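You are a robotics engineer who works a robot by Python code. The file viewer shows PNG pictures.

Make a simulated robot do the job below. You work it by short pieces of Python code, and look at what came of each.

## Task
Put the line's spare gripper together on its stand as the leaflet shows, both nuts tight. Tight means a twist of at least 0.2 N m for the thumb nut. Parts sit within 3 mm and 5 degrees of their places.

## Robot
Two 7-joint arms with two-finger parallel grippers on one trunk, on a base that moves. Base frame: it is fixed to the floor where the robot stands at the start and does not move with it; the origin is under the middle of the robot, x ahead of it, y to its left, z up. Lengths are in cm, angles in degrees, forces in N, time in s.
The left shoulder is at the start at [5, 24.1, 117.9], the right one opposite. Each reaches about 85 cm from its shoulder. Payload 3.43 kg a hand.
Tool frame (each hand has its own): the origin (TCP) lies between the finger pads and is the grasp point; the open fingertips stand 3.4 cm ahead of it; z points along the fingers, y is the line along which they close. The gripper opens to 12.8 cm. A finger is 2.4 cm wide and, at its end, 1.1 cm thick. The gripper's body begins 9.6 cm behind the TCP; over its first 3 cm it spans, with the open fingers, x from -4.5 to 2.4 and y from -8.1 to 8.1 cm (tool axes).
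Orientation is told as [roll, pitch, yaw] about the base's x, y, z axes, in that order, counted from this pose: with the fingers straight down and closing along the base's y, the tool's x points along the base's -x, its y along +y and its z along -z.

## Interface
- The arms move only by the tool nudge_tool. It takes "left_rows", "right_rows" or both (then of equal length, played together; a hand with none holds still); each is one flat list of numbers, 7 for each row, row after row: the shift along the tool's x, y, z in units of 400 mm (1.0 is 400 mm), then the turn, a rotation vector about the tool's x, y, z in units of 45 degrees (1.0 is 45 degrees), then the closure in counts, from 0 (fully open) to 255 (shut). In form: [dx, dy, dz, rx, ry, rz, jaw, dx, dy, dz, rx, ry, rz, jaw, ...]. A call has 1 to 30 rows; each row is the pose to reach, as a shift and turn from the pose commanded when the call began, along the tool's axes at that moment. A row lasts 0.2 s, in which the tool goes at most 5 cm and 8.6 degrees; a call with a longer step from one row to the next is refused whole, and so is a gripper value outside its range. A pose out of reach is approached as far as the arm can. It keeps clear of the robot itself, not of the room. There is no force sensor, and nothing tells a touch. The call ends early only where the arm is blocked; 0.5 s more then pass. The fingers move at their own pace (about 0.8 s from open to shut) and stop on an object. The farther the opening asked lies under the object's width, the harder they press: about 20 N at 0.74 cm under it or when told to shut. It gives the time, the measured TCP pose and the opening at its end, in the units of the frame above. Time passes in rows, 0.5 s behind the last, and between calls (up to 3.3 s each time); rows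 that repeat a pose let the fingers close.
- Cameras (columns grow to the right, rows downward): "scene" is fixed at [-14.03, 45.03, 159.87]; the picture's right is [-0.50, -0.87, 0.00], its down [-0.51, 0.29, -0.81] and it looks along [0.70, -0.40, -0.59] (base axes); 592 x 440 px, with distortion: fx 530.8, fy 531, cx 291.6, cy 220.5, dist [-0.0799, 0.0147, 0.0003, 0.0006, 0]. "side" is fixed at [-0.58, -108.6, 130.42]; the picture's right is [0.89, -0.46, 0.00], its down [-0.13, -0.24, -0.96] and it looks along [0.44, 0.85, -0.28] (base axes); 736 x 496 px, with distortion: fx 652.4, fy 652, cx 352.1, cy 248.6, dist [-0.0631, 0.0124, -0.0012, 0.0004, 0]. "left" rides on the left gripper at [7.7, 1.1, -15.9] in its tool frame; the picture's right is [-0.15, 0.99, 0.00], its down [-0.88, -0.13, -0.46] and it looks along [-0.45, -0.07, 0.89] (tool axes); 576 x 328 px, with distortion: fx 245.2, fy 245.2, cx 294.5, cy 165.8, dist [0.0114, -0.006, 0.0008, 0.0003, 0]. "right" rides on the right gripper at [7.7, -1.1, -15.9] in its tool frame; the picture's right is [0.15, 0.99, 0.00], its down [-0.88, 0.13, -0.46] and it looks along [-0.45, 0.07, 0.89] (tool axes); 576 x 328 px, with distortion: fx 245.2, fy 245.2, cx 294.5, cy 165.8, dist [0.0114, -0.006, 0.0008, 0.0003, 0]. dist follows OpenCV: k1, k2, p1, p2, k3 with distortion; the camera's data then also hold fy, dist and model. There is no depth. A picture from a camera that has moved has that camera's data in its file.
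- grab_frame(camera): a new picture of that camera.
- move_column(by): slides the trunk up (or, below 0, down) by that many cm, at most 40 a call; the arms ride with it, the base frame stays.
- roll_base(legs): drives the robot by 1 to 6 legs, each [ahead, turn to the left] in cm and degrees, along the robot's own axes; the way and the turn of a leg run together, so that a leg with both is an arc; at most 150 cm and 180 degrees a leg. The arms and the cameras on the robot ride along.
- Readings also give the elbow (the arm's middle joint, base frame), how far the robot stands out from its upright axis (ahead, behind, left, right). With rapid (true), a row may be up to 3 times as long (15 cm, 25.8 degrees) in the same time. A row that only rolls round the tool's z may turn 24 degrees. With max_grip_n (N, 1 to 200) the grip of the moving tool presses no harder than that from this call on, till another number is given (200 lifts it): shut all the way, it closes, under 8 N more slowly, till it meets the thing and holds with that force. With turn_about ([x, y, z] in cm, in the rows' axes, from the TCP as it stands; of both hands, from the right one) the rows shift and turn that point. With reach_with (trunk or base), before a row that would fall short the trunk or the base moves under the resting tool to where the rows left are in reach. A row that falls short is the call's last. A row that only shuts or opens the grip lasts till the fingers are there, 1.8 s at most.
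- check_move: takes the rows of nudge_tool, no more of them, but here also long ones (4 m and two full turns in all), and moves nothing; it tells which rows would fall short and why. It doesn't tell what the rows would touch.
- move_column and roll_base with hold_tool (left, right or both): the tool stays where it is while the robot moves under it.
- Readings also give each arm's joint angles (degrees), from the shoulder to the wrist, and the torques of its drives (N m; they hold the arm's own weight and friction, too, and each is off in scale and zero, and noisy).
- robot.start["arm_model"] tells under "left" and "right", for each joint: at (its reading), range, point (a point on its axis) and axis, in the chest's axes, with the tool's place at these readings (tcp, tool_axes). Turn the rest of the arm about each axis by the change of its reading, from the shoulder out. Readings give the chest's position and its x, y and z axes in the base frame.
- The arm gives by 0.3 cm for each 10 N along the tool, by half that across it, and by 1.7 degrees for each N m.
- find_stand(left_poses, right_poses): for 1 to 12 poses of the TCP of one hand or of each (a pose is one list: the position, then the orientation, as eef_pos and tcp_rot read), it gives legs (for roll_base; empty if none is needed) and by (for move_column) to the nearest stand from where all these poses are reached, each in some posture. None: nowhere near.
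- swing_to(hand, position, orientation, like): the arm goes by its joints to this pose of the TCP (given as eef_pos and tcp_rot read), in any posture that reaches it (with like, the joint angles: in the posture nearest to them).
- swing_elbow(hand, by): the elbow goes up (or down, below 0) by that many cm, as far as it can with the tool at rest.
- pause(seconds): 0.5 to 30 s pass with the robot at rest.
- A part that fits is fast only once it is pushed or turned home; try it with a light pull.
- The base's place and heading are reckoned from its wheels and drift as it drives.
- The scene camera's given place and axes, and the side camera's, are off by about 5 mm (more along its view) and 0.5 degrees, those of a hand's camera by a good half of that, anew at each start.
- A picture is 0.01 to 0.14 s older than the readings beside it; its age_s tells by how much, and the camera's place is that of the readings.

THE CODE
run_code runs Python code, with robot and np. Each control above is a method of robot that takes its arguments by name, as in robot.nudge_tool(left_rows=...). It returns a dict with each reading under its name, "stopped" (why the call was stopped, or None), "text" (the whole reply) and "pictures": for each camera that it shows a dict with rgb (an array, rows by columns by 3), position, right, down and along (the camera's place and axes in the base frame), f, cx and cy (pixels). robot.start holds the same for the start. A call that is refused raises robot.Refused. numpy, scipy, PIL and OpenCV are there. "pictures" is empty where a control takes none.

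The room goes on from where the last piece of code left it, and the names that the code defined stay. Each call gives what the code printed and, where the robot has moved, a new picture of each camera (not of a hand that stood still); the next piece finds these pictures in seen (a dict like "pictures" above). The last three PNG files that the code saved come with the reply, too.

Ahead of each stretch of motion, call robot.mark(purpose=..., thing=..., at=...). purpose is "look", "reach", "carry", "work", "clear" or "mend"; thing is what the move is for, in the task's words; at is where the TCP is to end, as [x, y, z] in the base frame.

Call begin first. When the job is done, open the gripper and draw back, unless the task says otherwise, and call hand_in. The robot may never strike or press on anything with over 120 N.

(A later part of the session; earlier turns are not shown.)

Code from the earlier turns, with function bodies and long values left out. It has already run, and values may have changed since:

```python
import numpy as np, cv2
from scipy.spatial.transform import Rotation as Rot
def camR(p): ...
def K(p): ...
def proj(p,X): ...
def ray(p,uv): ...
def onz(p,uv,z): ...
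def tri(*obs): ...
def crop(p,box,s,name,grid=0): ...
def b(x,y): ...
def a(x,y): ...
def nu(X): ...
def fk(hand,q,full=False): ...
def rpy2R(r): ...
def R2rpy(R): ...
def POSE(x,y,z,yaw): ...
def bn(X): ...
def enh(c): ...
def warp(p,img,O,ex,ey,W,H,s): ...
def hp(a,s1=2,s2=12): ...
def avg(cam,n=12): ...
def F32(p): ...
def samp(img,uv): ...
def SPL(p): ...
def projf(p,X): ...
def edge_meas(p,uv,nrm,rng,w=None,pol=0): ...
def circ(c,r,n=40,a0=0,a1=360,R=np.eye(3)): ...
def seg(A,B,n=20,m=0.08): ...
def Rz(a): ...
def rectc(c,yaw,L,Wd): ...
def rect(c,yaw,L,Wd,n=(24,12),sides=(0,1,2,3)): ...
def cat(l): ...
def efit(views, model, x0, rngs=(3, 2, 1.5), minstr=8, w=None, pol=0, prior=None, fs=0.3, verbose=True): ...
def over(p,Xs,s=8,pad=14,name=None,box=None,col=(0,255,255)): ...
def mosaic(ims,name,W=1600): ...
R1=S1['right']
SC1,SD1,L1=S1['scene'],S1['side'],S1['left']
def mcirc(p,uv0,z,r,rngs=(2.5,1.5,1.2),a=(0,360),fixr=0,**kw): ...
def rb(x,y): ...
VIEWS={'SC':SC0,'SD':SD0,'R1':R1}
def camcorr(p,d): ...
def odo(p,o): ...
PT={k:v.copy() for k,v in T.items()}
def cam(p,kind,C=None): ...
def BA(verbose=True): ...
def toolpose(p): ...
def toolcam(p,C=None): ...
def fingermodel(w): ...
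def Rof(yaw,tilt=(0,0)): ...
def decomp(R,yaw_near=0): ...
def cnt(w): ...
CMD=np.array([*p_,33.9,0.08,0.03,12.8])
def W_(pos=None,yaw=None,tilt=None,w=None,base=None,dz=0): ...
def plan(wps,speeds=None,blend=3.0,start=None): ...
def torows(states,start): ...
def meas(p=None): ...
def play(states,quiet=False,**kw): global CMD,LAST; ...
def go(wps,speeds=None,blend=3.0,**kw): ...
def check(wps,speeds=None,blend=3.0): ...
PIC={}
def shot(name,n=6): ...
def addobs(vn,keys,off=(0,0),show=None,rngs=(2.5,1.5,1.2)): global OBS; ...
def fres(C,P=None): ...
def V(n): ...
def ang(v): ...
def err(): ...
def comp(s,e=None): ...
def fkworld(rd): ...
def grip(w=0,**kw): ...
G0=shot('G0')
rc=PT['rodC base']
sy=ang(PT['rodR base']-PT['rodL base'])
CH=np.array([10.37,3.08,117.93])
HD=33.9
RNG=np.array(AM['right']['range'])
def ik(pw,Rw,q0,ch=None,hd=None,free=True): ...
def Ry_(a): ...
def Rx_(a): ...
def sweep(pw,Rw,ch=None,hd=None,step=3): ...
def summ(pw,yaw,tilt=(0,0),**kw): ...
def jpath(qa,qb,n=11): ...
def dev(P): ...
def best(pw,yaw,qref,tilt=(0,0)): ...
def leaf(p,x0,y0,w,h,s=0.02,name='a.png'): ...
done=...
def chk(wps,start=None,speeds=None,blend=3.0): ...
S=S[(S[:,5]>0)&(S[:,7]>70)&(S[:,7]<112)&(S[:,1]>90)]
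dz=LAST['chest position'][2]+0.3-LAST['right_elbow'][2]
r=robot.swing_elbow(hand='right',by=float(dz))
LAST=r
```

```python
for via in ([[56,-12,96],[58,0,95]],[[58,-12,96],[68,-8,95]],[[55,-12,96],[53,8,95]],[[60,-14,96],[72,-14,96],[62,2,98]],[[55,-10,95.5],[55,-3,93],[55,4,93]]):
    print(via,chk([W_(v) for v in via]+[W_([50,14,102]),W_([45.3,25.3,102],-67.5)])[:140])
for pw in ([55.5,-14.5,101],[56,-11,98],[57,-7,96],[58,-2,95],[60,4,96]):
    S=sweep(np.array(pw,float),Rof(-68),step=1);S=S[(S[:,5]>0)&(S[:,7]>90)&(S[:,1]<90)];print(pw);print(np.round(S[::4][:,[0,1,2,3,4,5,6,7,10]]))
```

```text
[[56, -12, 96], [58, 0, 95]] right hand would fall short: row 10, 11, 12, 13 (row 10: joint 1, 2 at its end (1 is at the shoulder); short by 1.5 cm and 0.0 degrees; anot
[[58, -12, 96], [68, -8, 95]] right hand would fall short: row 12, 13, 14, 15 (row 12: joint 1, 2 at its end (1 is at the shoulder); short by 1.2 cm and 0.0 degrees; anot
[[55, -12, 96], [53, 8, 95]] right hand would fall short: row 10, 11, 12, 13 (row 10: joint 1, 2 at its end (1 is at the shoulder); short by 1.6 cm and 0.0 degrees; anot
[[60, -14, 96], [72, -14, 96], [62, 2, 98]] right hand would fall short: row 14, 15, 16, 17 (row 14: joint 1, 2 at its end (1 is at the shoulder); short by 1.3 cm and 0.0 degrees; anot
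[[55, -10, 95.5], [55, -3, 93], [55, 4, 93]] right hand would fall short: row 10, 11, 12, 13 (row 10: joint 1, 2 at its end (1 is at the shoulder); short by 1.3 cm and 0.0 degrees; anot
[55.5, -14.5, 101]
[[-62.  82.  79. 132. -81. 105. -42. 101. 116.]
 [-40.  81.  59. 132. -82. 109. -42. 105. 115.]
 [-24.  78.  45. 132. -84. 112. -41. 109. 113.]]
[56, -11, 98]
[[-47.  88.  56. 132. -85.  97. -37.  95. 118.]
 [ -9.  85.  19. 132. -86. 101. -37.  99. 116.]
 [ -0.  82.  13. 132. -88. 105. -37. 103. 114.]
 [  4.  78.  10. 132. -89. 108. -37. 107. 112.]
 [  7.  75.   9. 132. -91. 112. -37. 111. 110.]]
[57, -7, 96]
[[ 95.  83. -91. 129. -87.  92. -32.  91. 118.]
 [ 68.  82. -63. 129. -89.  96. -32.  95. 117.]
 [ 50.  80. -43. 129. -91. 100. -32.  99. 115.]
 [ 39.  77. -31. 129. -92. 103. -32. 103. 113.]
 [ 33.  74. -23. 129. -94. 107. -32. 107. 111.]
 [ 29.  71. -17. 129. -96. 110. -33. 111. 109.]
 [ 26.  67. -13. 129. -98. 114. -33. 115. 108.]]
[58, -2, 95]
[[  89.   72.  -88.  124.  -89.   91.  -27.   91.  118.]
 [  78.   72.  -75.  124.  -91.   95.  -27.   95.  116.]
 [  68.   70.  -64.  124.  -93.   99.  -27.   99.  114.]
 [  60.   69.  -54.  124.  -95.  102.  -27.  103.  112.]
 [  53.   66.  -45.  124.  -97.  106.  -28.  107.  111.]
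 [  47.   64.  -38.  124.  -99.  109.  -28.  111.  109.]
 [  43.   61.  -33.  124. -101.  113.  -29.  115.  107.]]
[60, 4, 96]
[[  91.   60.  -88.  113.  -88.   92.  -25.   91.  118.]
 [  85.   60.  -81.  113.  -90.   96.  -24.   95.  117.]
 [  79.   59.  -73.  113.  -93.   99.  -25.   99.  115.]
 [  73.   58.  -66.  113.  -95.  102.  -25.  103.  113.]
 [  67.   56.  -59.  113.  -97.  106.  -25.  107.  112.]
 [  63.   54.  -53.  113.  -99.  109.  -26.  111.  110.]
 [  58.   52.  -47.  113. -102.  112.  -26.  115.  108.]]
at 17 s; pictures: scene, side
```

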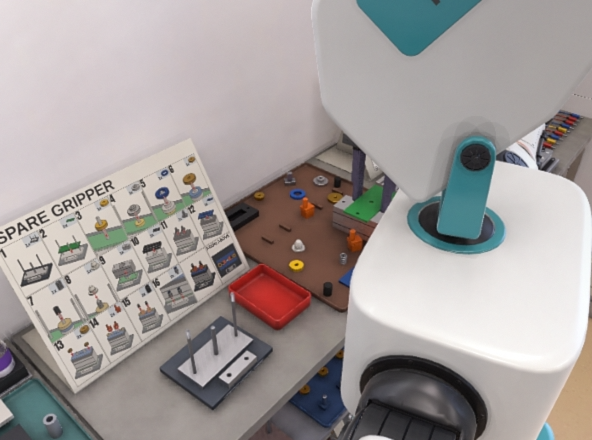

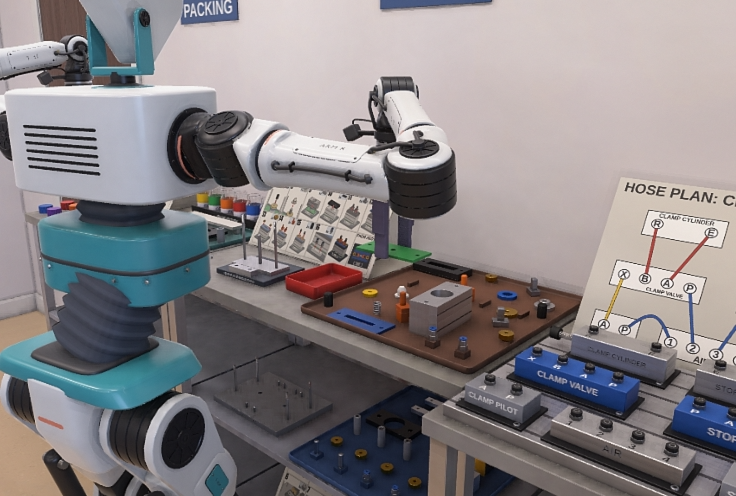

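```python
def simik(q0,states,Wt=np.ones(7),sub=4,start=None):
    q=np.array(q0,float);A=Rz(HD);out=[];prev=(CMD if start is None else start)
    for s in states:
        for t in np.linspace(0,1,sub+1)[1:]:
            ss=prev+(s-prev)*t;pt=A.T@(ss[:3]-CH);Rt=A.T@Rof(ss[3],ss[4:6])
            for it in range(2):
                p,R,ps,ax=fk('right',q,True);J=np.vstack([np.cross(ax,p-ps).T,ax.T*30]);e=np.concatenate([pt-p,Rot.from_matrix(Rt@R.T).as_rotvec()*30])
                w=Wt.copy()
                for k in range(3):
                    dq=np.degrees(w*(J.T@np.linalg.solve(J@(w[:,None]*J.T)+0.05*np.eye(6),e)));bad=(q+dq<RNG[:,0])|(q+dq>RNG[:,1])
                    if not bad.any(): break
                    w[bad]=0
                q=np.clip(q+dq,RNG[:,0],RNG[:,1])
        prev=s;out.append(np.append(q,np.linalg.norm(e[:3])))
    return np.array(out)
tests=[([-17.3,134.2,40.1,130.7,-48,74.1,-122.9],[47.63,1.98,108.42,33.9],[71.5,-1.3,96,-71.2],[-43.7,136.6,21.2,92.1,-54.8,60.8,-55.7]),
([-43.7,136.6,21.2,92.1,-54.8,60.8,-55.7],[71.5,-1.3,96,-71.2],[71.5,-1.55,88.5,-71.2],[-54.4,137.4,20.8,90.4,-56.9,51.9,-55.0]),
([-66,146.8,75.5,106.8,-71,83.5,-7.9],[51.7,16.4,101.9,-68.2],[55.2,-4.2,105,-68],[-37.9,108.0,55.4,126.7,-69.1,93.8,-27.2]),
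([-37.9,108.0,55.4,126.7,-69.1,93.8,-27.2],[55.2,-4.2,105,-68],[55.6,-14.6,101.2,-68],[-32.8,79.7,53.7,131.8,-82.7,110.9,-42.0])]
for qa,A_,B_,qe in tests:
    s0_=np.array([*A_,0,0,0.]);st=plan([np.array([*B_,0,0,0.])],start=s0_);print(np.round(simik(qa,st,start=s0_)[-1]),qe)
```

```text
[-42. 142.  14.  92. -46.  56. -61.   0.] [-43.7, 136.6, 21.2, 92.1, -54.8, 60.8, -55.7]
[-54. 137.  21.  91. -57.  51. -55.   0.] [-54.4, 137.4, 20.8, 90.4, -56.9, 51.9, -55.0]
[-55. 106.  74. 127. -72.  99. -25.   0.] [-37.9, 108.0, 55.4, 126.7, -69.1, 93.8, -27.2]
[-35.  80.  55. 132. -83. 110. -42.   0.] [-32.8, 79.7, 53.7, 131.8, -82.7, 110.9, -42.0]
at 17 s; pictures: none, as the robot has not moved
```

```python
for A_ in ([55.6,-14.6,101.2],[55.5,-11,97],[56,-9.5,96]):
    s0_=np.array([*A_,-68,0,0,0.])
    qA=simik(LAST['right_joint angles'],plan([s0_]))[-1] if A_[2]<101 else LAST['right_joint angles']
    print(A_,'arrive',np.round(qA))
    S=sweep(np.array(A_,float),Rof(-68),step=1);S=S[(S[:,5]>0)&(S[:,7]>90)&(S[:,1]<90)]
    for q6 in (108,113):
        qa=S[np.argmin(abs(S[:,5]-q6))]
        for via in ([[54,6,100]],[[57,-8,95.5],[57,2,95]],[[66,-12,96],[62,3,97]]):
            st=plan([W_(v,base=s0_) for v in via]+[W_([50,14,102],base=s0_),W_([45.3,25.3,102],base=s0_)],start=s0_)
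            o=simik(qa[:7],st,start=s0_);print('   ',np.round(qa[[0,1,5,10]]),via,np.round(o[-1]))
```

```text
[55.6, -14.6, 101.2] arrive [-58.  82.  76. 132. -81. 106. -43.]
    [-46.  81. 108. 115.] [[54, 6, 100]] [-66. 147.  78. 114. -71.  74.  -1.   6.]
    [-46.  81. 108. 115.] [[57, -8, 95.5], [57, 2, 95]] [-65. 147.  77. 113. -71.  74.  -1.   6.]
    [-46.  81. 108. 115.] [[66, -12, 96], [62, 3, 97]] [-65. 147.  76. 112. -70.  76.  -3.   8.]
    [-25.  79. 113. 113.] [[54, 6, 100]] [-61. 146.  73. 113. -67.  74.  -5.   8.]
    [-25.  79. 113. 113.] [[57, -8, 95.5], [57, 2, 95]] [-60. 146.  73. 113. -67.  74.  -4.   8.]
    [-25.  79. 113. 113.] [[66, -12, 96], [62, 3, 97]] [-63. 147.  76. 111. -68.  78.  -4.   8.]
[55.5, -11, 97] arrive [-63.  88.  69. 133. -86.  95. -37.   0.]
    [ -0.  77. 108. 111.] [[54, 6, 100]] [ 82.  11. -66.  96. -96. 113.   4.   0.]
    [ -0.  77. 108. 111.] [[57, -8, 95.5], [57, 2, 95]] [ 82.  11. -66.  96. -96. 113.   4.   0.]
    [ -0.  77. 108. 111.] [[66, -12, 96], [62, 3, 97]] [ 81.  11. -66.  96. -97. 113.   4.   0.]
    [  4.  72. 113. 109.] [[54, 6, 100]] [ 82.  11. -66.  96. -96. 113.   4.   0.]
    [  4.  72. 113. 109.] [[57, -8, 95.5], [57, 2, 95]] [ 82.  11. -66.  96. -96. 113.   4.   0.]
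    [  4.  72. 113. 109.] [[66, -12, 96], [62, 3, 97]] [ 81.  11. -66.  96. -97. 113.   4.   0.]
[56, -9.5, 96] arrive [-64.  92.  68. 132. -87.  92. -35.   0.]
    [ 12.  75. 108. 110.] [[54, 6, 100]] [ 82.  11. -66.  96. -96. 113.   4.   0.]
    [ 12.  75. 108. 110.] [[57, -8, 95.5], [57, 2, 95]] [ 81.  11. -66.  96. -97. 113.   4.   0.]
    [ 12.  75. 108. 110.] [[66, -12, 96], [62, 3, 97]] [ 82.  11. -66.  96. -96. 113.   4.   0.]
    [ 12.  70. 113. 108.] [[54, 6, 100]] [ 82.  11. -66.  96. -96. 113.   4.   0.]
    [ 12.  70. 113. 108.] [[57, -8, 95.5], [57, 2, 95]] [ 81.  11. -66.  96. -97. 113.   4.   0.]
    [ 12.  70. 113. 108.] [[66, -12, 96], [62, 3, 97]] [ 82.  11. -66.  96. -96. 113.   4.   0.]
at 17 s; pictures: none, as the robot has not moved
```

```python
A_=[55.5,-12.3,96.2];s0_=W_(A_)
print(np.round(simik(LAST['right_joint angles'],plan([s0_]))[-1]))
S=sweep(np.array(A_,float),Rof(-68),step=1);S=S[(S[:,5]>0)&(S[:,7]>90)&(S[:,1]<90)];qa=S[np.argmin(abs(S[:,5]-111))]
st=plan([W_([54,6,100]),W_([50,14,102]),W_([45.3,25.3,102])],start=s0_);o=simik(qa[:7],st,start=s0_);print(np.round(qa),np.round(o[-1]))
if o[-1,7]<0.5:
    robot.mark(purpose='mend',thing='arm posture, for carrying the green gasket to the stand',at=A_)
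    go([comp(s0_)]);print(LAST['right_elbow'])
    if LAST['right_joint angles'][1]<89:
        r=robot.swing_elbow(hand='right',by=float(qa[10]-LAST['right_elbow'][2]));LAST=r;print(r['right_joint angles'],r['right_elbow'],r['stopped'],meas())
        print(chk([W_([54,4,101]),W_([45.3,25.3,102],-67.5),W_([45.3,25.3,89.5],-67.5)]))
```

```text
[-63.  85.  69. 134. -88.  96. -39.   0.]
[ -8.  73.  21. 134. -94. 111. -40. 111.  45. -38. 109.] [ 82.  11. -66.  96. -96. 113.   4.   0.]
t=17.6 rows=3 cmd [ 55.38 -12.2   96.01 -67.92  -0.23  -0.02   0.  ] err [ 0.21 -0.07  0.28 -0.25  0.46  0.13] w 5.56 q [-58.7, 84.6, 65.3, 133.5, -87.5, 96.6, -39.0] tau [7.13, 6.42, 4.58, 0.03, -0.04, -0.09, -0.06]
[45.04, -40.18, 116.13]
[-8.7, 74.1, 21.9, 133.5, -93.0, 109.9, -39.1] [44.94, -38.64, 109.88] None [ 55.61 -12.28  96.34 -68.15   0.23   0.08]
right hand would fall short: row 9, 10, 11, 12, 13, 14 (row 9: joint 1, 2 at its end (1 is at the shoulder); short by 4.5 cm and 0.0 degrees; another posture of the arm reaches the last pose; with reach_with the robot looks for a
at 19 s; pictures: scene, right, side
```

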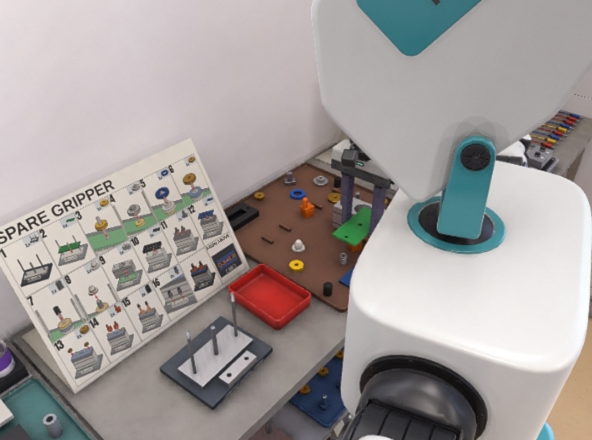

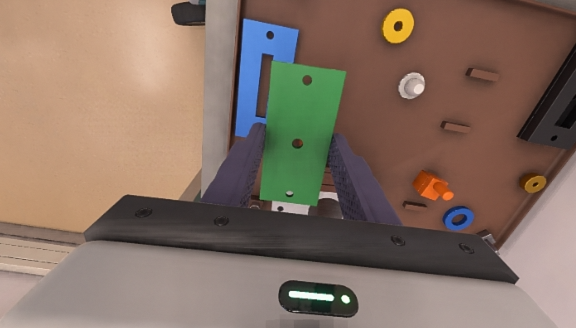

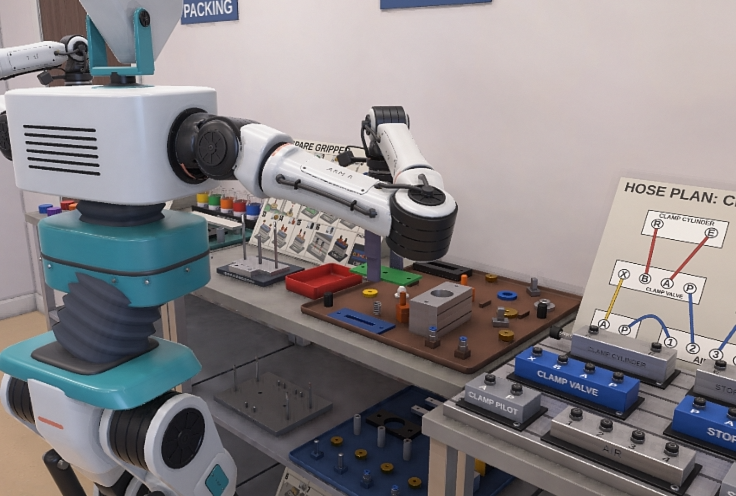

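```python
for via in ([[54,4,101]],[[56,0,95]],[[55,8,94.5]],[[56,-5,93.8],[55,8,93]],[[68,-12,95],[66,0,94]],[[72,-8,95],[60,6,94]]):
    print(via,chk([W_(v) for v in via]+[W_([50,14,102]),W_([45.3,25.3,102],-67.5)])[:170])
```

```text
[[54, 4, 101]] right hand would fall short: row 9, 10, 11, 12 (row 9: joint 1, 2 at its end (1 is at the shoulder); short by 2.3 cm and 0.0 degrees; another posture of the arm reaches t
[[56, 0, 95]] every row is in reach
[[55, 8, 94.5]] every row is in reach
[[56, -5, 93.8], [55, 8, 93]] every row is in reach
[[68, -12, 95], [66, 0, 94]] every row is in reach
[[72, -8, 95], [60, 6, 94]] every row is in reach
at 19 s; pictures: scene, side
```

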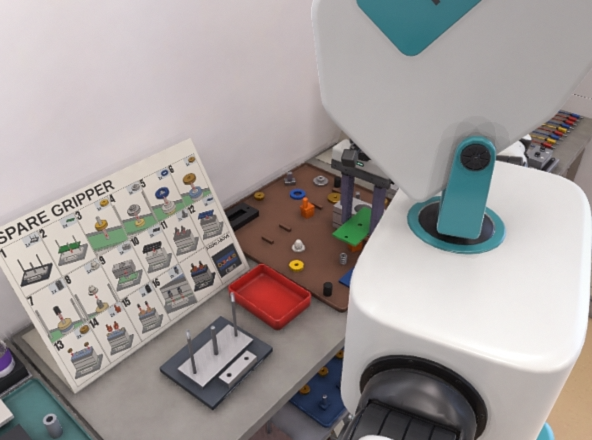

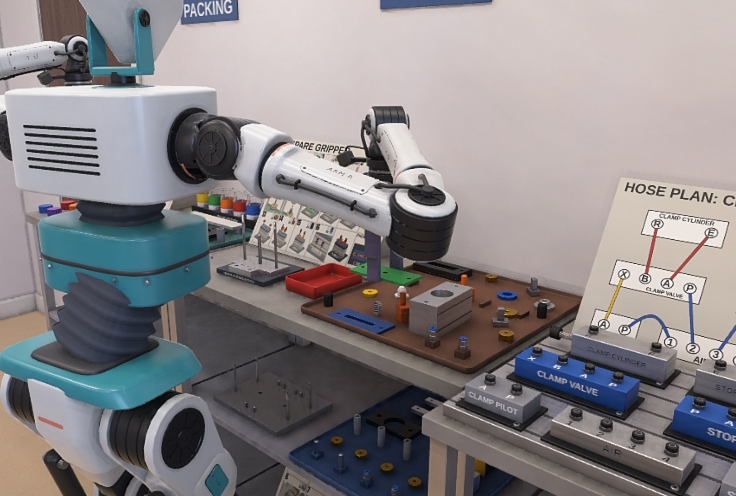

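```python
R6=shot('R6');VIEWS['R6']=R6
robot.mark(purpose='carry',thing='green gasket',at=[float(rc[0]),float(rc[1]),89.9])
wp=[W_([55.5,3,94.8]),W_([51.5,10.5,101.8]),comp(W_([rc[0],rc[1],101.4],sy,(0,0)))]
t=chk(wp);print(t)
if t.startswith('every'):
    go(wp,[20,20,18],blend=[4,3]);print(LAST['right_elbow'],LAST['chest position'])
    R7=shot('R7');VIEWS['R7']=R7
    over(cam(R7,'R'),[np.array([PT[k] for k in PT])],s=4.5,box=(170,0,450,215),name='a.png');
```

```text
every row is in reach
t=22.7 rows=13 cmd [ 45.05  25.37 101.12 -67.28  -0.46  -0.13   0.  ] err [ 0.32 -0.26  0.26  0.04  0.28 -0.18] w 5.56 q [92.9, 14.8, -81.1, 96.8, -86.2, 99.6, 3.7] tau [19.78, 0.92, 5.33, -0.08, -0.13, -0.12, -0.02]
[56.45, -2.34, 119.66] [10.36, 3.22, 118.02]
at 23 s; pictures: scene, right, side, a.png
```

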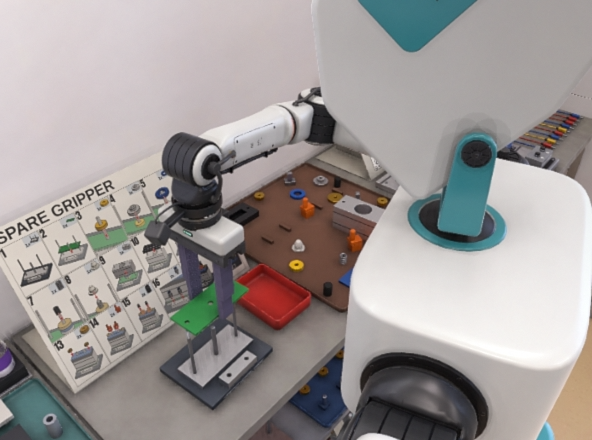

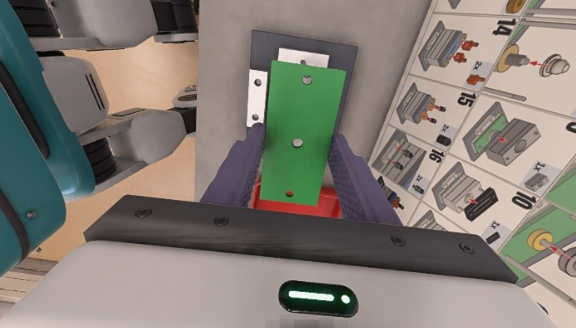

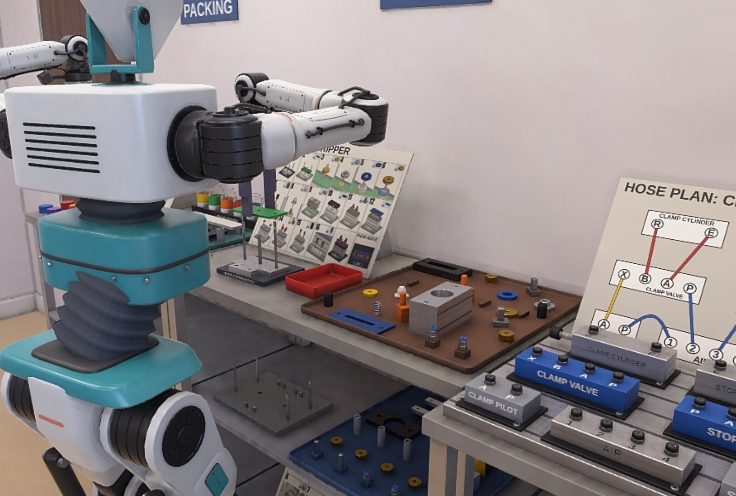

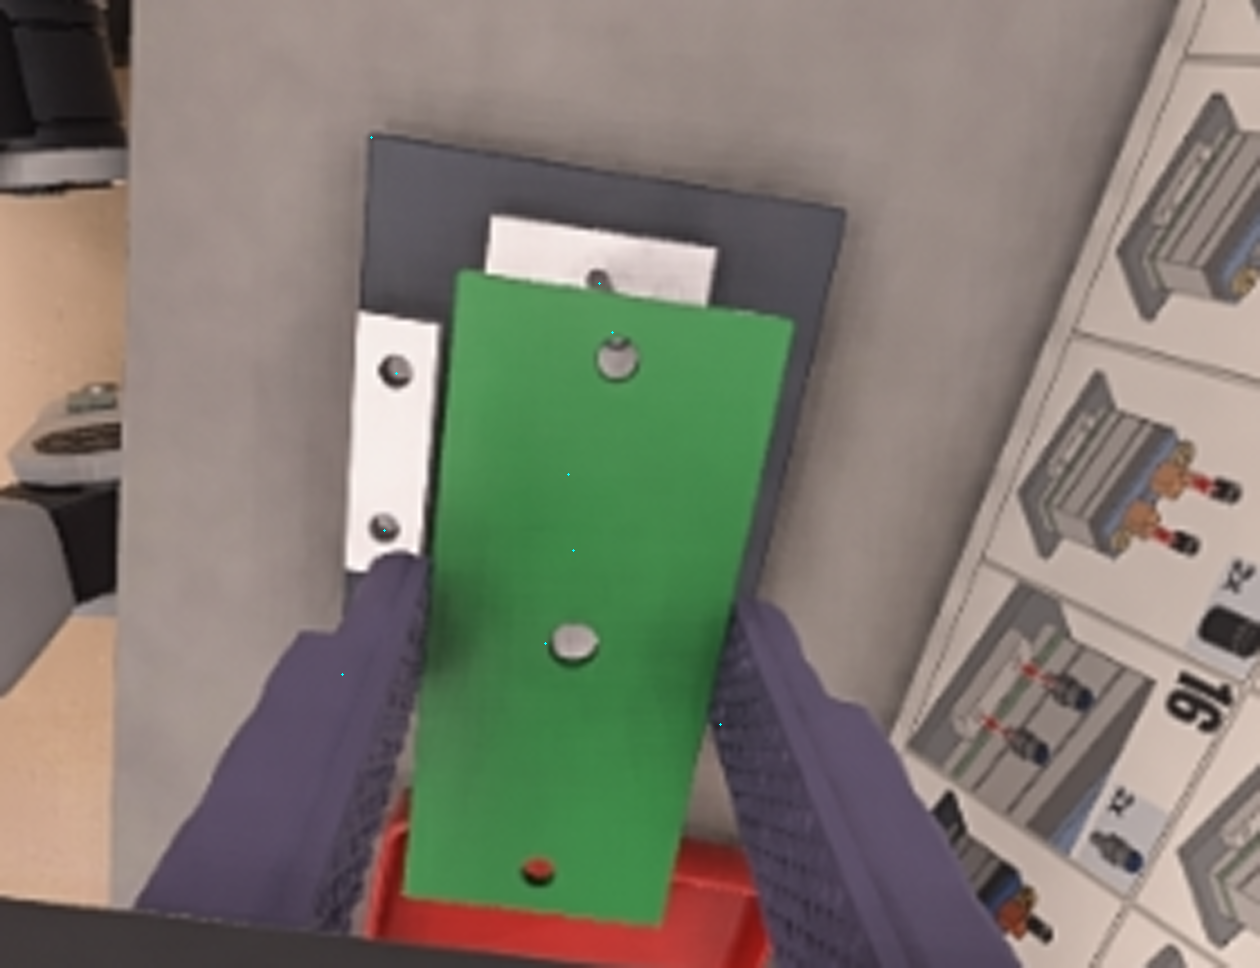

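```python
def box8(x0,x1,y0,y1,z0,z1): return np.array([[x,y,z] for x in(x0,x1) for y in(y0,y1) for z in(z0,z1)],float)
def hullmask(m,q,X,pad=2):
    h=cv2.convexHull(np.round(projf(q,X)*8).astype(np.int32));t=np.zeros(m.shape,np.uint8);cv2.fillConvexPoly(t,h,1,shift=3)
    if pad: t=cv2.dilate(t,cv2.getStructuringElement(cv2.MORPH_ELLIPSE,(2*pad+1,2*pad+1)))
    m|=t>0;return m
def handmask(p,held=()):
    q=toolcam(p);m=np.zeros((328,576),bool);w=p.get('w',12.8)
    t=np.zeros(m.shape,np.uint8);cv2.fillPoly(t,[np.array([[0,305],[60,255],[60,225],[100,188],[125,190],[485,231],[525,275],[576,328],[0,328]])],1);m|=t>0
    for s in(1,-1):
        hullmask(m,q,box8(-1.2,1.2,s*w/2,s*(w/2+1.0),0,3.4));hullmask(m,q,box8(-1.25,1.25,s*w/2,s*(w/2+1.7),-9,0.6))
    for X in held: hullmask(m,q,X)
    return m
R1['w']=12.8
# gasket in the hand's frame
tq=toolcam(G0);tq['spl']=SPL(G0)
def platemodel(x,L=12.39,Wd=5.59,holes=((5.19,.35),(-5.19,.35),(0,.455)),sides=(0,1,2,3)):
    R=Rot.from_euler('xyz',x[3:6],degrees=True).as_matrix()
    X,Tn=cat([rect([0,0,0],0,L,Wd,sides=sides)]+[circ([h,0,0],r,24) for h,r in holes]);return X@R.T+x[:3],Tn@R.T
for nm in('G0','R4','R7'):
    tq=toolcam(PIC[nm]);tq['spl']=SPL(PIC[nm])
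    xt=efit([tq],lambda x,i:platemodel(x),[0,0,2.95,0,0,0],w=(-1,1.6,-0.6))
GH=xt
for nm in('R4','R5','R6','R7'): PIC[nm]['mask']=handmask(PIC[nm],[box8(-6.25,6.25,-2.85,2.85,2.9,3.4)])
for nm in('R1','R2','R3'): VIEWS[nm]['mask']=handmask(VIEWS[nm])
ims=addobs('R7',['port L','port R'],off=(-0.2,-0.6))+addobs('R4',['port R'],off=(-1,0))
ims+=addobs('R5',['blk hL','blk hR','nut1','cover hL'])+addobs('R6',['yellow','cover hL','nut1','blue ring','orange2 top'])
mosaic(ims,'a.png')
BA()
```

```text
fit [-0.03 -0.    2.96 -0.3  -0.02 -0.07] n ['143/144'] med 0.2
  fit [-0.02  0.    3.   -0.29 -0.36 -0.11] n ['139/144'] med 0.19
  fit [-0.   -0.    2.96 -0.1  -0.01 -0.1 ] n ['137/144'] med 0.1
R7 port L d [-0.07 -0.5 ] r 0.434
R7 port R d [-0.04 -0.39] r 0.428
R4 port R d [-1.05  0.18] r 0.442
R5 blk hL d [-0.    0.22] r 0.326
R5 blk hR d [ 0.07 -0.01] r 0.328
R5 nut1 d [0.56 0.25] r 0.308
R5 cover hL d [0.03 0.28] r 0.354
R6 yellow d [ 0.21 -0.3 ] r 0.437
R6 cover hL d [-0.06 -0.28] r 0.375
R6 nut1 d [0.95 0.02] r 0.308
R6 blue ring d [ 0.26 -0.19] r 1.047
R6 orange2 top d [ 0.34 -0.25] r 0.588
R1 rms 0.07 pv [-0.01  0.   -0.03  0.02 -0.01 -0.11] []
SC rms 0.15 pv  []
SD rms 0.25 pv  []
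R2 rms 0.06 pv [-0.    0.01  0.03 -0.03 -0.   -0.  ] []
R3 rms 0.04 pv [ 0.   -0.05 -0.02  0.05  0.    0.07] []
R7 rms 0.04 pv [-0.02  0.02  0.   -0.03 -0.02 -0.01] []
R4 rms 0.07 pv [ 0.04 -0.01  0.    0.01  0.05  0.03] []
R5 rms 0.05 pv [-0.01 -0.01 -0.01  0.02 -0.01  0.01] []
R6 rms 0.03 pv [-0.    0.01  0.01 -0.02 -0.01  0.  ] []
{'R': [-0.159, 0.246, -0.525, -0.06, -0.144, 0.215], 'SC': [0.337, 0.193, 1.333, 0.127, 0.128, 0.115], 'SD': [-0.183, 0.072, 0.682, -0.262, -0.016, 0.15], 'odo': [-0.213, -0.238, -0.241]}
sigma R [0.03 0.04 0.06 0.08 0.05 0.07]
at 23 s; pictures: a.png
```

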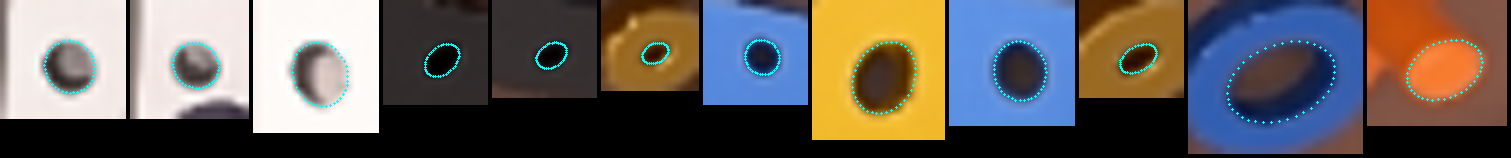

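```python
VIEWS['SC1']=SC1;VIEWS['SD1']=SD1
def cylsil(q,c,r,z0,z1,n=10):
    d=np.array(c[:2])-q['position'][:2];d/=np.linalg.norm(d);t=np.array([-d[1],d[0]])
    return cat([seg([*(np.array(c[:2])+s*r*t),z0],[*(np.array(c[:2])+s*r*t),z1],n,0) for s in(1,-1)])
def standedges(x,parts='bpdh',sd_=(0,1,2,3),sb=(0,1,2,3)):
    # x: cx,cy,z,yaw(tool yaw; local +x = -u, local +y = +n), baseL,baseW, portn,portz,portL,portW,holeu,holer, darkn,darkz,darkL,darkW
    R=Rz(x[3]);c=np.array(x[:3]);l=[]
    if 'b' in parts: l.append(rect([0,0,0],0,x[4],x[5],sides=sb))
    if 'p' in parts: l.append(rect([0,x[6],x[7]],0,x[8],x[9],(14,6)))
    if 'h' in parts: l+=[circ([s*x[10],x[6],x[7]],x[11],20) for s in(1,-1)]
    if 'd' in parts: l.append(rect([0,x[12],x[13]],0,x[14],x[15],(24,20),sides=sd_))
    X,Tn=cat(l);return X@R.T+c,Tn@R.T
def SP(x,a,b=0,z=0): return Rz(x[3])@np.array([a,b,z])+x[:3]
x0=[*PT['rodC base'],sy,12.4,5.6,-5.05,0.42,6.4,2.2,2.19,.42,-0.1,-1.1,15.4,12.5]
print(nu(onz(V('SC1'),(177,368),86.14)),nu(onz(V('SC1'),(252.7,339),86.14)),nu(onz(V('R7'),(170+846/4.5-.5,211/4.5-.5),85.0)))
x0[5]=6.0;x0[4]=12.7
vs=[V('SC1'),V('R1'),V('R4'),V('R7')]
ims=[over(v,standedges(x0)[0],s=5,pad=8) for v in vs];mosaic(ims,'a.png')
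```

```text
[54.59 11.95 86.14] [48.52 -0.74 86.14] [57.89 13.35 85.  ]
at 23 s; pictures: a.png
```

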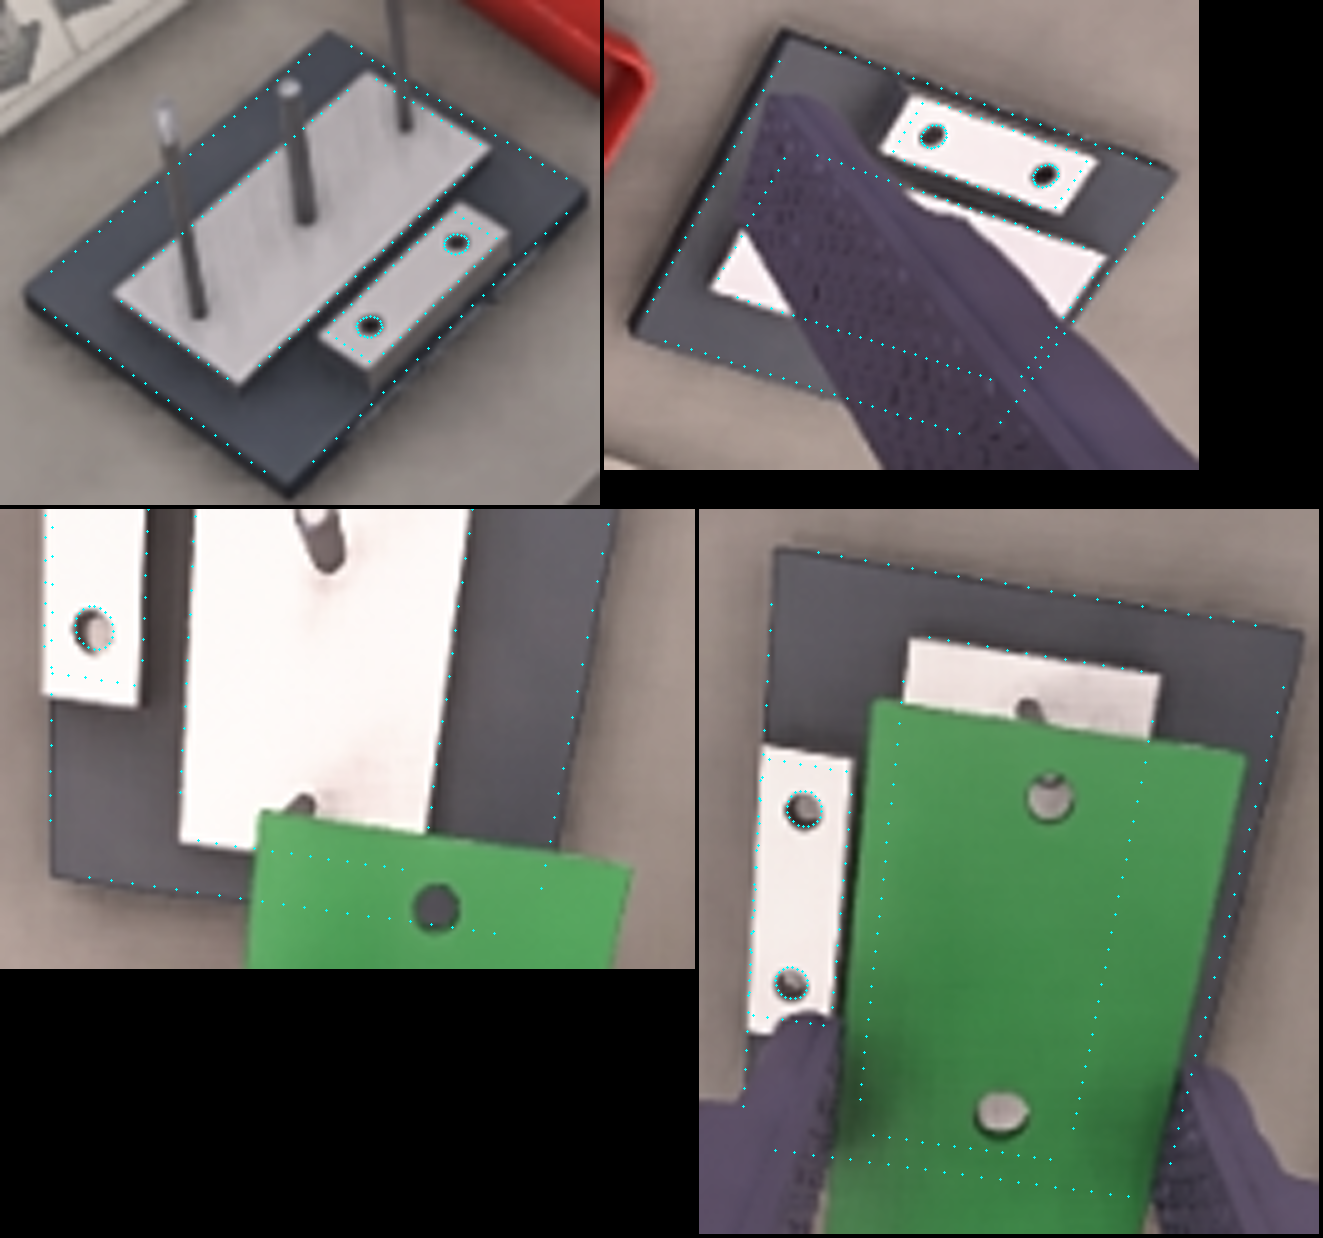

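```python
x0[8]=7.2;x0[9]=2.2;x0[12]=0;x0[15]=12.7;x0[4]=12.8
def sm(x,i):
    return [standedges(x,'bphd',sd_=(0,3)),standedges(x,'bph'),standedges(x,'bpd'),standedges(x,'bphd')][i]
STD=efit(vs,sm,x0,rngs=(2.5,1.5,1.2),minstr=12)
ims=[over(v,sm(STD,i)[0],s=4,pad=8) for i,v in enumerate(vs[2:],2)]
vr=[V('SC1'),V('SD1')]
ROD={}
for nm,a_,r_,h in(('L',-5.19,.25,10.5),('C',0,.37,6.6),('R',5.19,.25,10.5)):
    c=SP(STD,a_)
    x=efit(vr,lambda x,i:cylsil(vr[i],x[:2],x[2],c[2]+.4,c[2]+h-1.6,24),[c[0],c[1],r_],rngs=(1.2,1.0),minstr=6);ROD[nm]=x
    print(nm,'local',Rz(STD[3]).T@np.array([x[0]-STD[0],x[1]-STD[1],0]))
for v in vr:
    ims.append(over(v,[SP(STD,a_,0,z) for a_,zs in((-5.19,(0,9,10.5)),(5.19,(0,9,10.5)),(0,(0,6.6))) for z in zs],s=9,pad=8,col=(255,0,0)))
mosaic(ims,'a.png')
```

```text
fit [ 45.25  25.23  86.19 -67.41  12.76   5.97  -5.05   0.38   7.18   2.2    2.19   0.41   0.03  -1.1   15.61  12.78] n ['190/196', '91/152', '72/200', '128/240'] med 0.11
  fit [43.31 30.02  0.28] n ['36/48', '45/48'] med 0.2
L local [-5.17  0.05  0.  ]
  fit [45.3  25.23  0.38] n ['45/48', '45/48'] med 0.11
C local [0.02 0.05 0.  ]
  fit [47.3  20.45  0.28] n ['46/48', '46/48'] med 0.14
R local [5.21 0.06 0.  ]
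at 23 s; pictures: a.png
```

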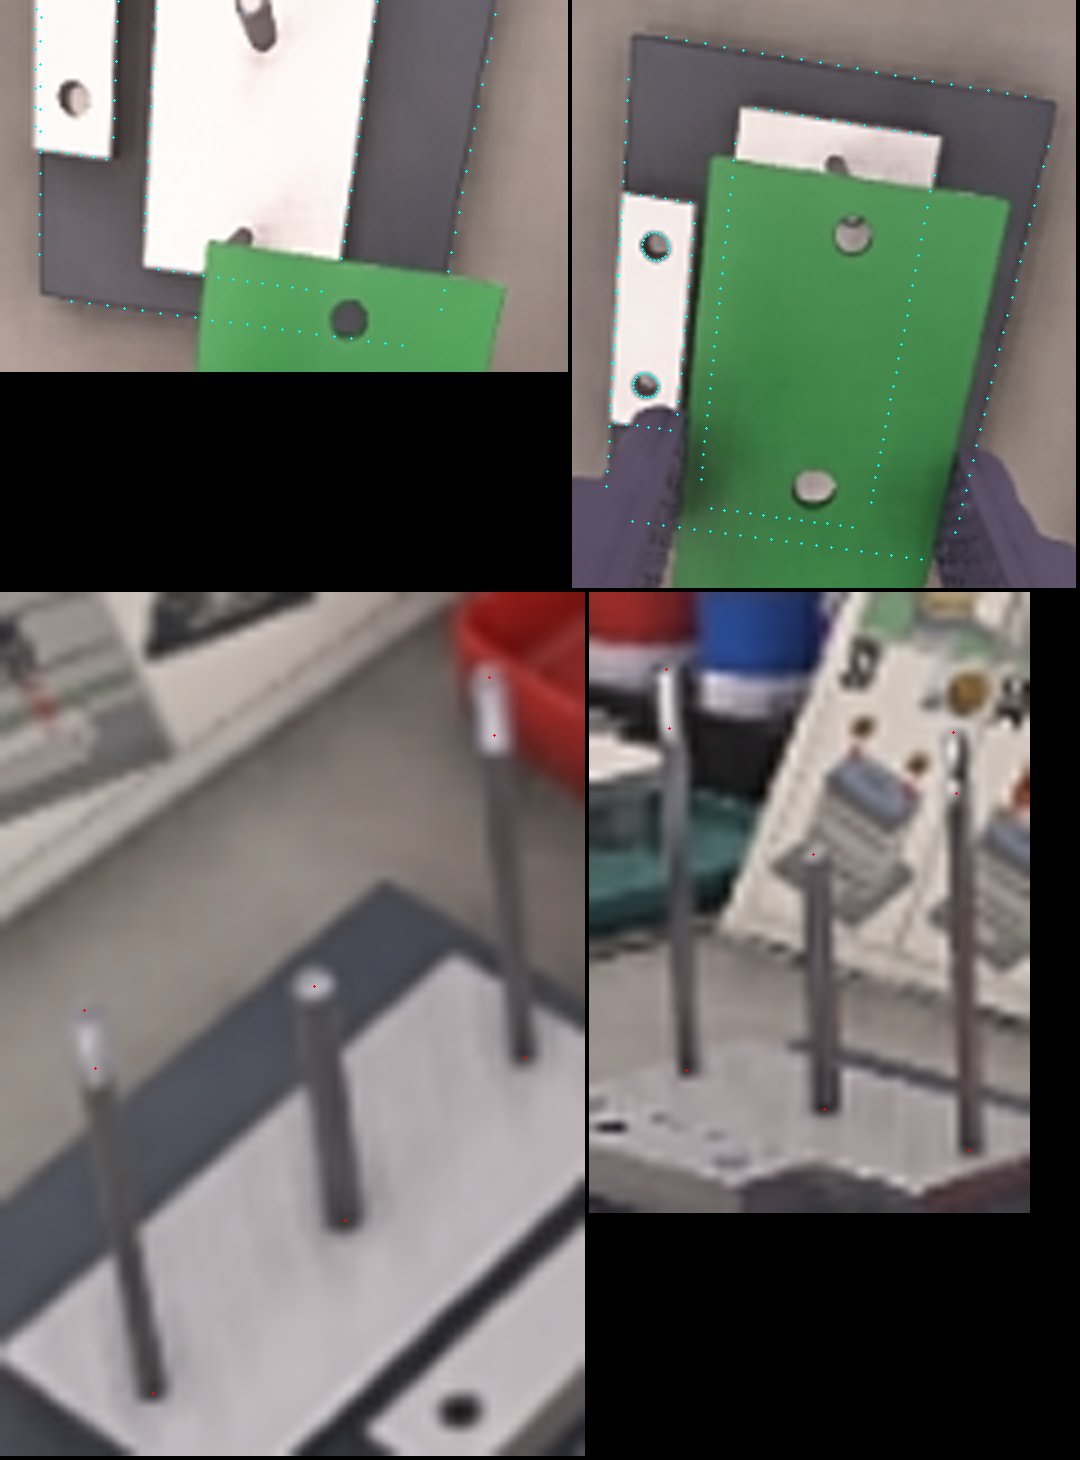

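```python
def locate(p,model,verbose=True,**kw):
    # refine the hand's pose in picture p against fixed edges; gives state (x,y,z,yaw,tilt) and the camera
    SPL(p);base=cam(p,'R');base['spl']=p['spl'];X,Tn=model;Rc=camR(base);c=base['position']
    def mod(x,i):
        Rd=Rot.from_rotvec(np.radians(x[3:])).as_matrix()
        return (X-c-x[:3])@Rd+c,Tn@Rd
    x=efit([base],mod,np.zeros(6),rngs=kw.pop('rngs',(2,1.2,1.2)),minstr=kw.pop('minstr',12),prior=lambda x:x/np.array([.04,.04,.04,.07,.07,.07])*0.25,verbose=False,**kw)
    Rd=Rot.from_rotvec(np.radians(x[3:])).as_matrix()
    q=dict(base);q['position']=c+x[:3]
    for k in('right','down','along'): q[k]=Rd@base[k]
    pt,Rt=toolpose(p);pt=Rd@(pt-c)+c+x[:3];Rt=Rd@Rt;y,t=decomp(Rt,CMD[3])
    if verbose: print('  locate d',np.round(x,3),'n',efit.M[0][2].sum())
    return np.array([*pt,y,*t]),q
def loc(X): return Rz(STD[3]).T@(np.array(X)-STD[:3])
def inworld(s,pt): return s[:3]+Rof(s[3],s[4:6])@np.array(pt,float)
def aim(target_pt,pt,yaw,tilt=(0,0)):
    return np.array([*(np.array(target_pt)-Rof(yaw,tilt)@np.array(pt,float)),yaw,*tilt])
def corr(goal,now,w=None):
    s=CMD.copy();s[:6]+=goal[:6]-now[:6]
    if w is not None: s[6]=w
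    return s
STD[0:2]+=Rz(STD[3])[:2,:2]@np.array([0.01,0.02]);STD[6]-=0.02;STD[12]-=0.02
st,q=locate(R7,standedges(STD));print(st,[loc(inworld(st,[h,0,3.36])) for h in(5.19,-5.19)])
goal=aim(SP(STD,0,0,10.85),[0,0,3.36],STD[3]-0.1)
go([corr(goal,st)],[6])
def atstand(nm,held=(),model=None,**kw):
    p=shot(nm);p['mask']=handmask(p,held);return locate(p,standedges(STD) if model is None else model,**kw)
GB=[box8(-6.25,6.25,-2.85,2.85,2.9,3.4)]
st,q=atstand('g1',GB);print(st-goal,[loc(inworld(st,[h,0,3.36])) for h in(5.19,-5.19)])
rods=[circ(SP(STD,a_,0,10.5),.26,16)[0] for a_ in(-5.19,5.19)]
sc_=cam(avg('scene',4),'SC')
mosaic([over(q,rods[0],s=14,pad=10),over(q,rods[1],s=14,pad=10),crop(sc_,(160,280,260,360),7,None)],'a.png')
```

```text
locate d [-0.   -0.02 -0.01 -0.07  0.01 -0.03] n 127
[ 45.36  25.06 101.38 -67.26  -0.25  -0.3 ] [array([-4.98,  0.02, 11.8 ]), array([ 5.4 ,  0.04, 11.86])]
t=23.6 rows=2 cmd [ 44.96  25.53 100.14 -67.53  -0.21   0.17   0.  ] err [ 0.31 -0.24  0.17 -0.04  0.24  0.  ] w 5.56 q [91.8, 14.8, -81.7, 96.8, -87.2, 98.5, 3.9] tau [20.74, -0.88, 5.23, -0.24, -0.09, 0.02, -0.03]
  locate d [ 0.02 -0.01 -0.03 -0.01 -0.05 -0.04] n 116
[ 0.03  0.06 -0.11 -0.1   0.02  0.12] [array([-5.23,  0.06, 10.74]), array([ 5.14,  0.02, 10.73])]
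at 24 s; pictures: scene, right, side, a.png
```

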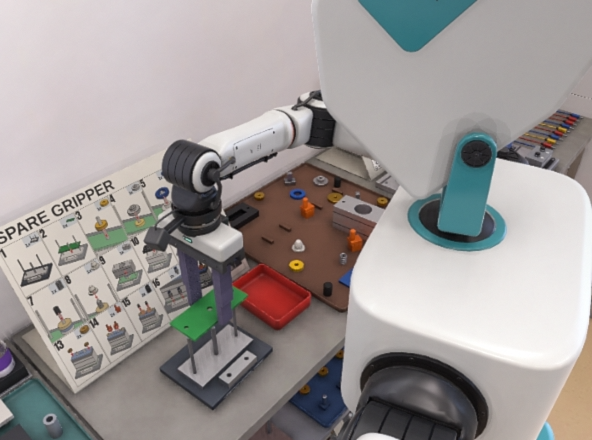

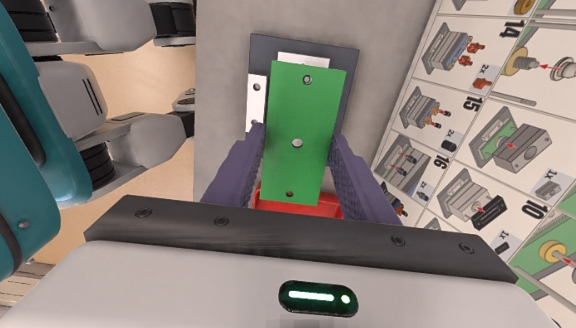

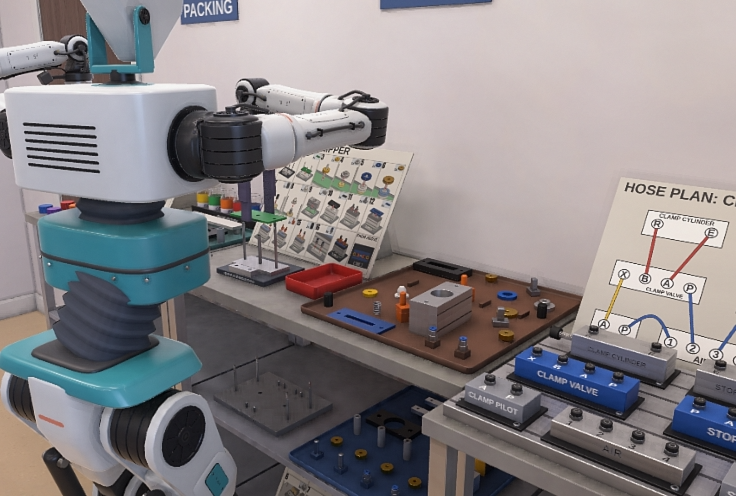

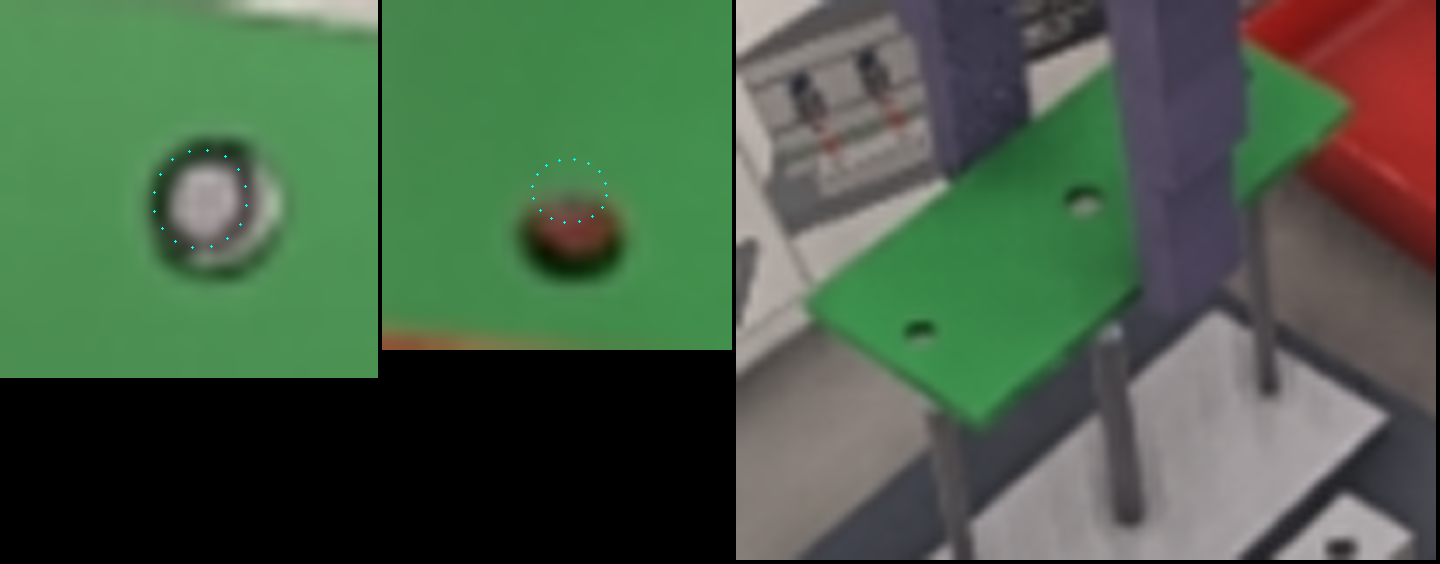

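```python
RO=np.array([0,0.035,0])  # rods sit this far from the plate model's centre
def RP(a,z,b=0): return SP(STD,a+RO[0],b+RO[1],z)
goal=aim(RP(0,7.0),[0,0,3.36],STD[3]-0.1);s1=corr(goal,st)
go([W_(base=s1,dz=2.6),s1],[3,6],blend=0.5)
st,q=atstand('g2',GB);print(st-goal,[loc(inworld(st,[h,0,3.36])) for h in(5.19,-5.19)])
tq=toolcam(PIC['g2']);tq['spl']=SPL(PIC['g2']);efit([tq],lambda x,i:platemodel(x,holes=()),GH,w=(-1,1.6,-0.6))
mosaic([over(q,[circ(RP(a_,10.5),.18,12)[0] for a_ in(-5.19,5.19)]+[circ(RP(0,6.6),.38,12)[0]],s=6,pad=20),crop(avg('scene',4),(160,280,260,380),7,None)],'a.png')
```

```text
t=25.1 rows=6 cmd [ 44.97  25.49  96.4  -67.43  -0.23   0.05   0.  ] err [ 0.35 -0.25  0.18  0.01  0.15 -0.06] w 5.56 q [88.5, 15.0, -84.5, 97.3, -90.7, 95.5, 3.6] tau [20.26, 0.33, 5.53, -0.2, -0.5, -0.66, 0.08]
  locate d [-0.01  0.03  0.08  0.02  0.01  0.  ] n 113
[ 0.01  0.03  0.1   0.09 -0.06 -0.01] [array([-5.21,  0.05,  7.09]), array([5.17, 0.05, 7.1 ])]
numpy/_core/fromnumeric.py:3860: RuntimeWarning: Mean of empty slice.
  return _methods._mean(a, axis=axis, dtype=dtype,
numpy/_core/_methods.py:144: RuntimeWarning: invalid value encountered in scalar divide
  ret = ret.dtype.type(ret / rcount)
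  fit [-0.   -0.    2.96 -0.1  -0.01 -0.1 ] n ['0/72'] med nan
at 25 s; pictures: scene, right, side, a.png
```

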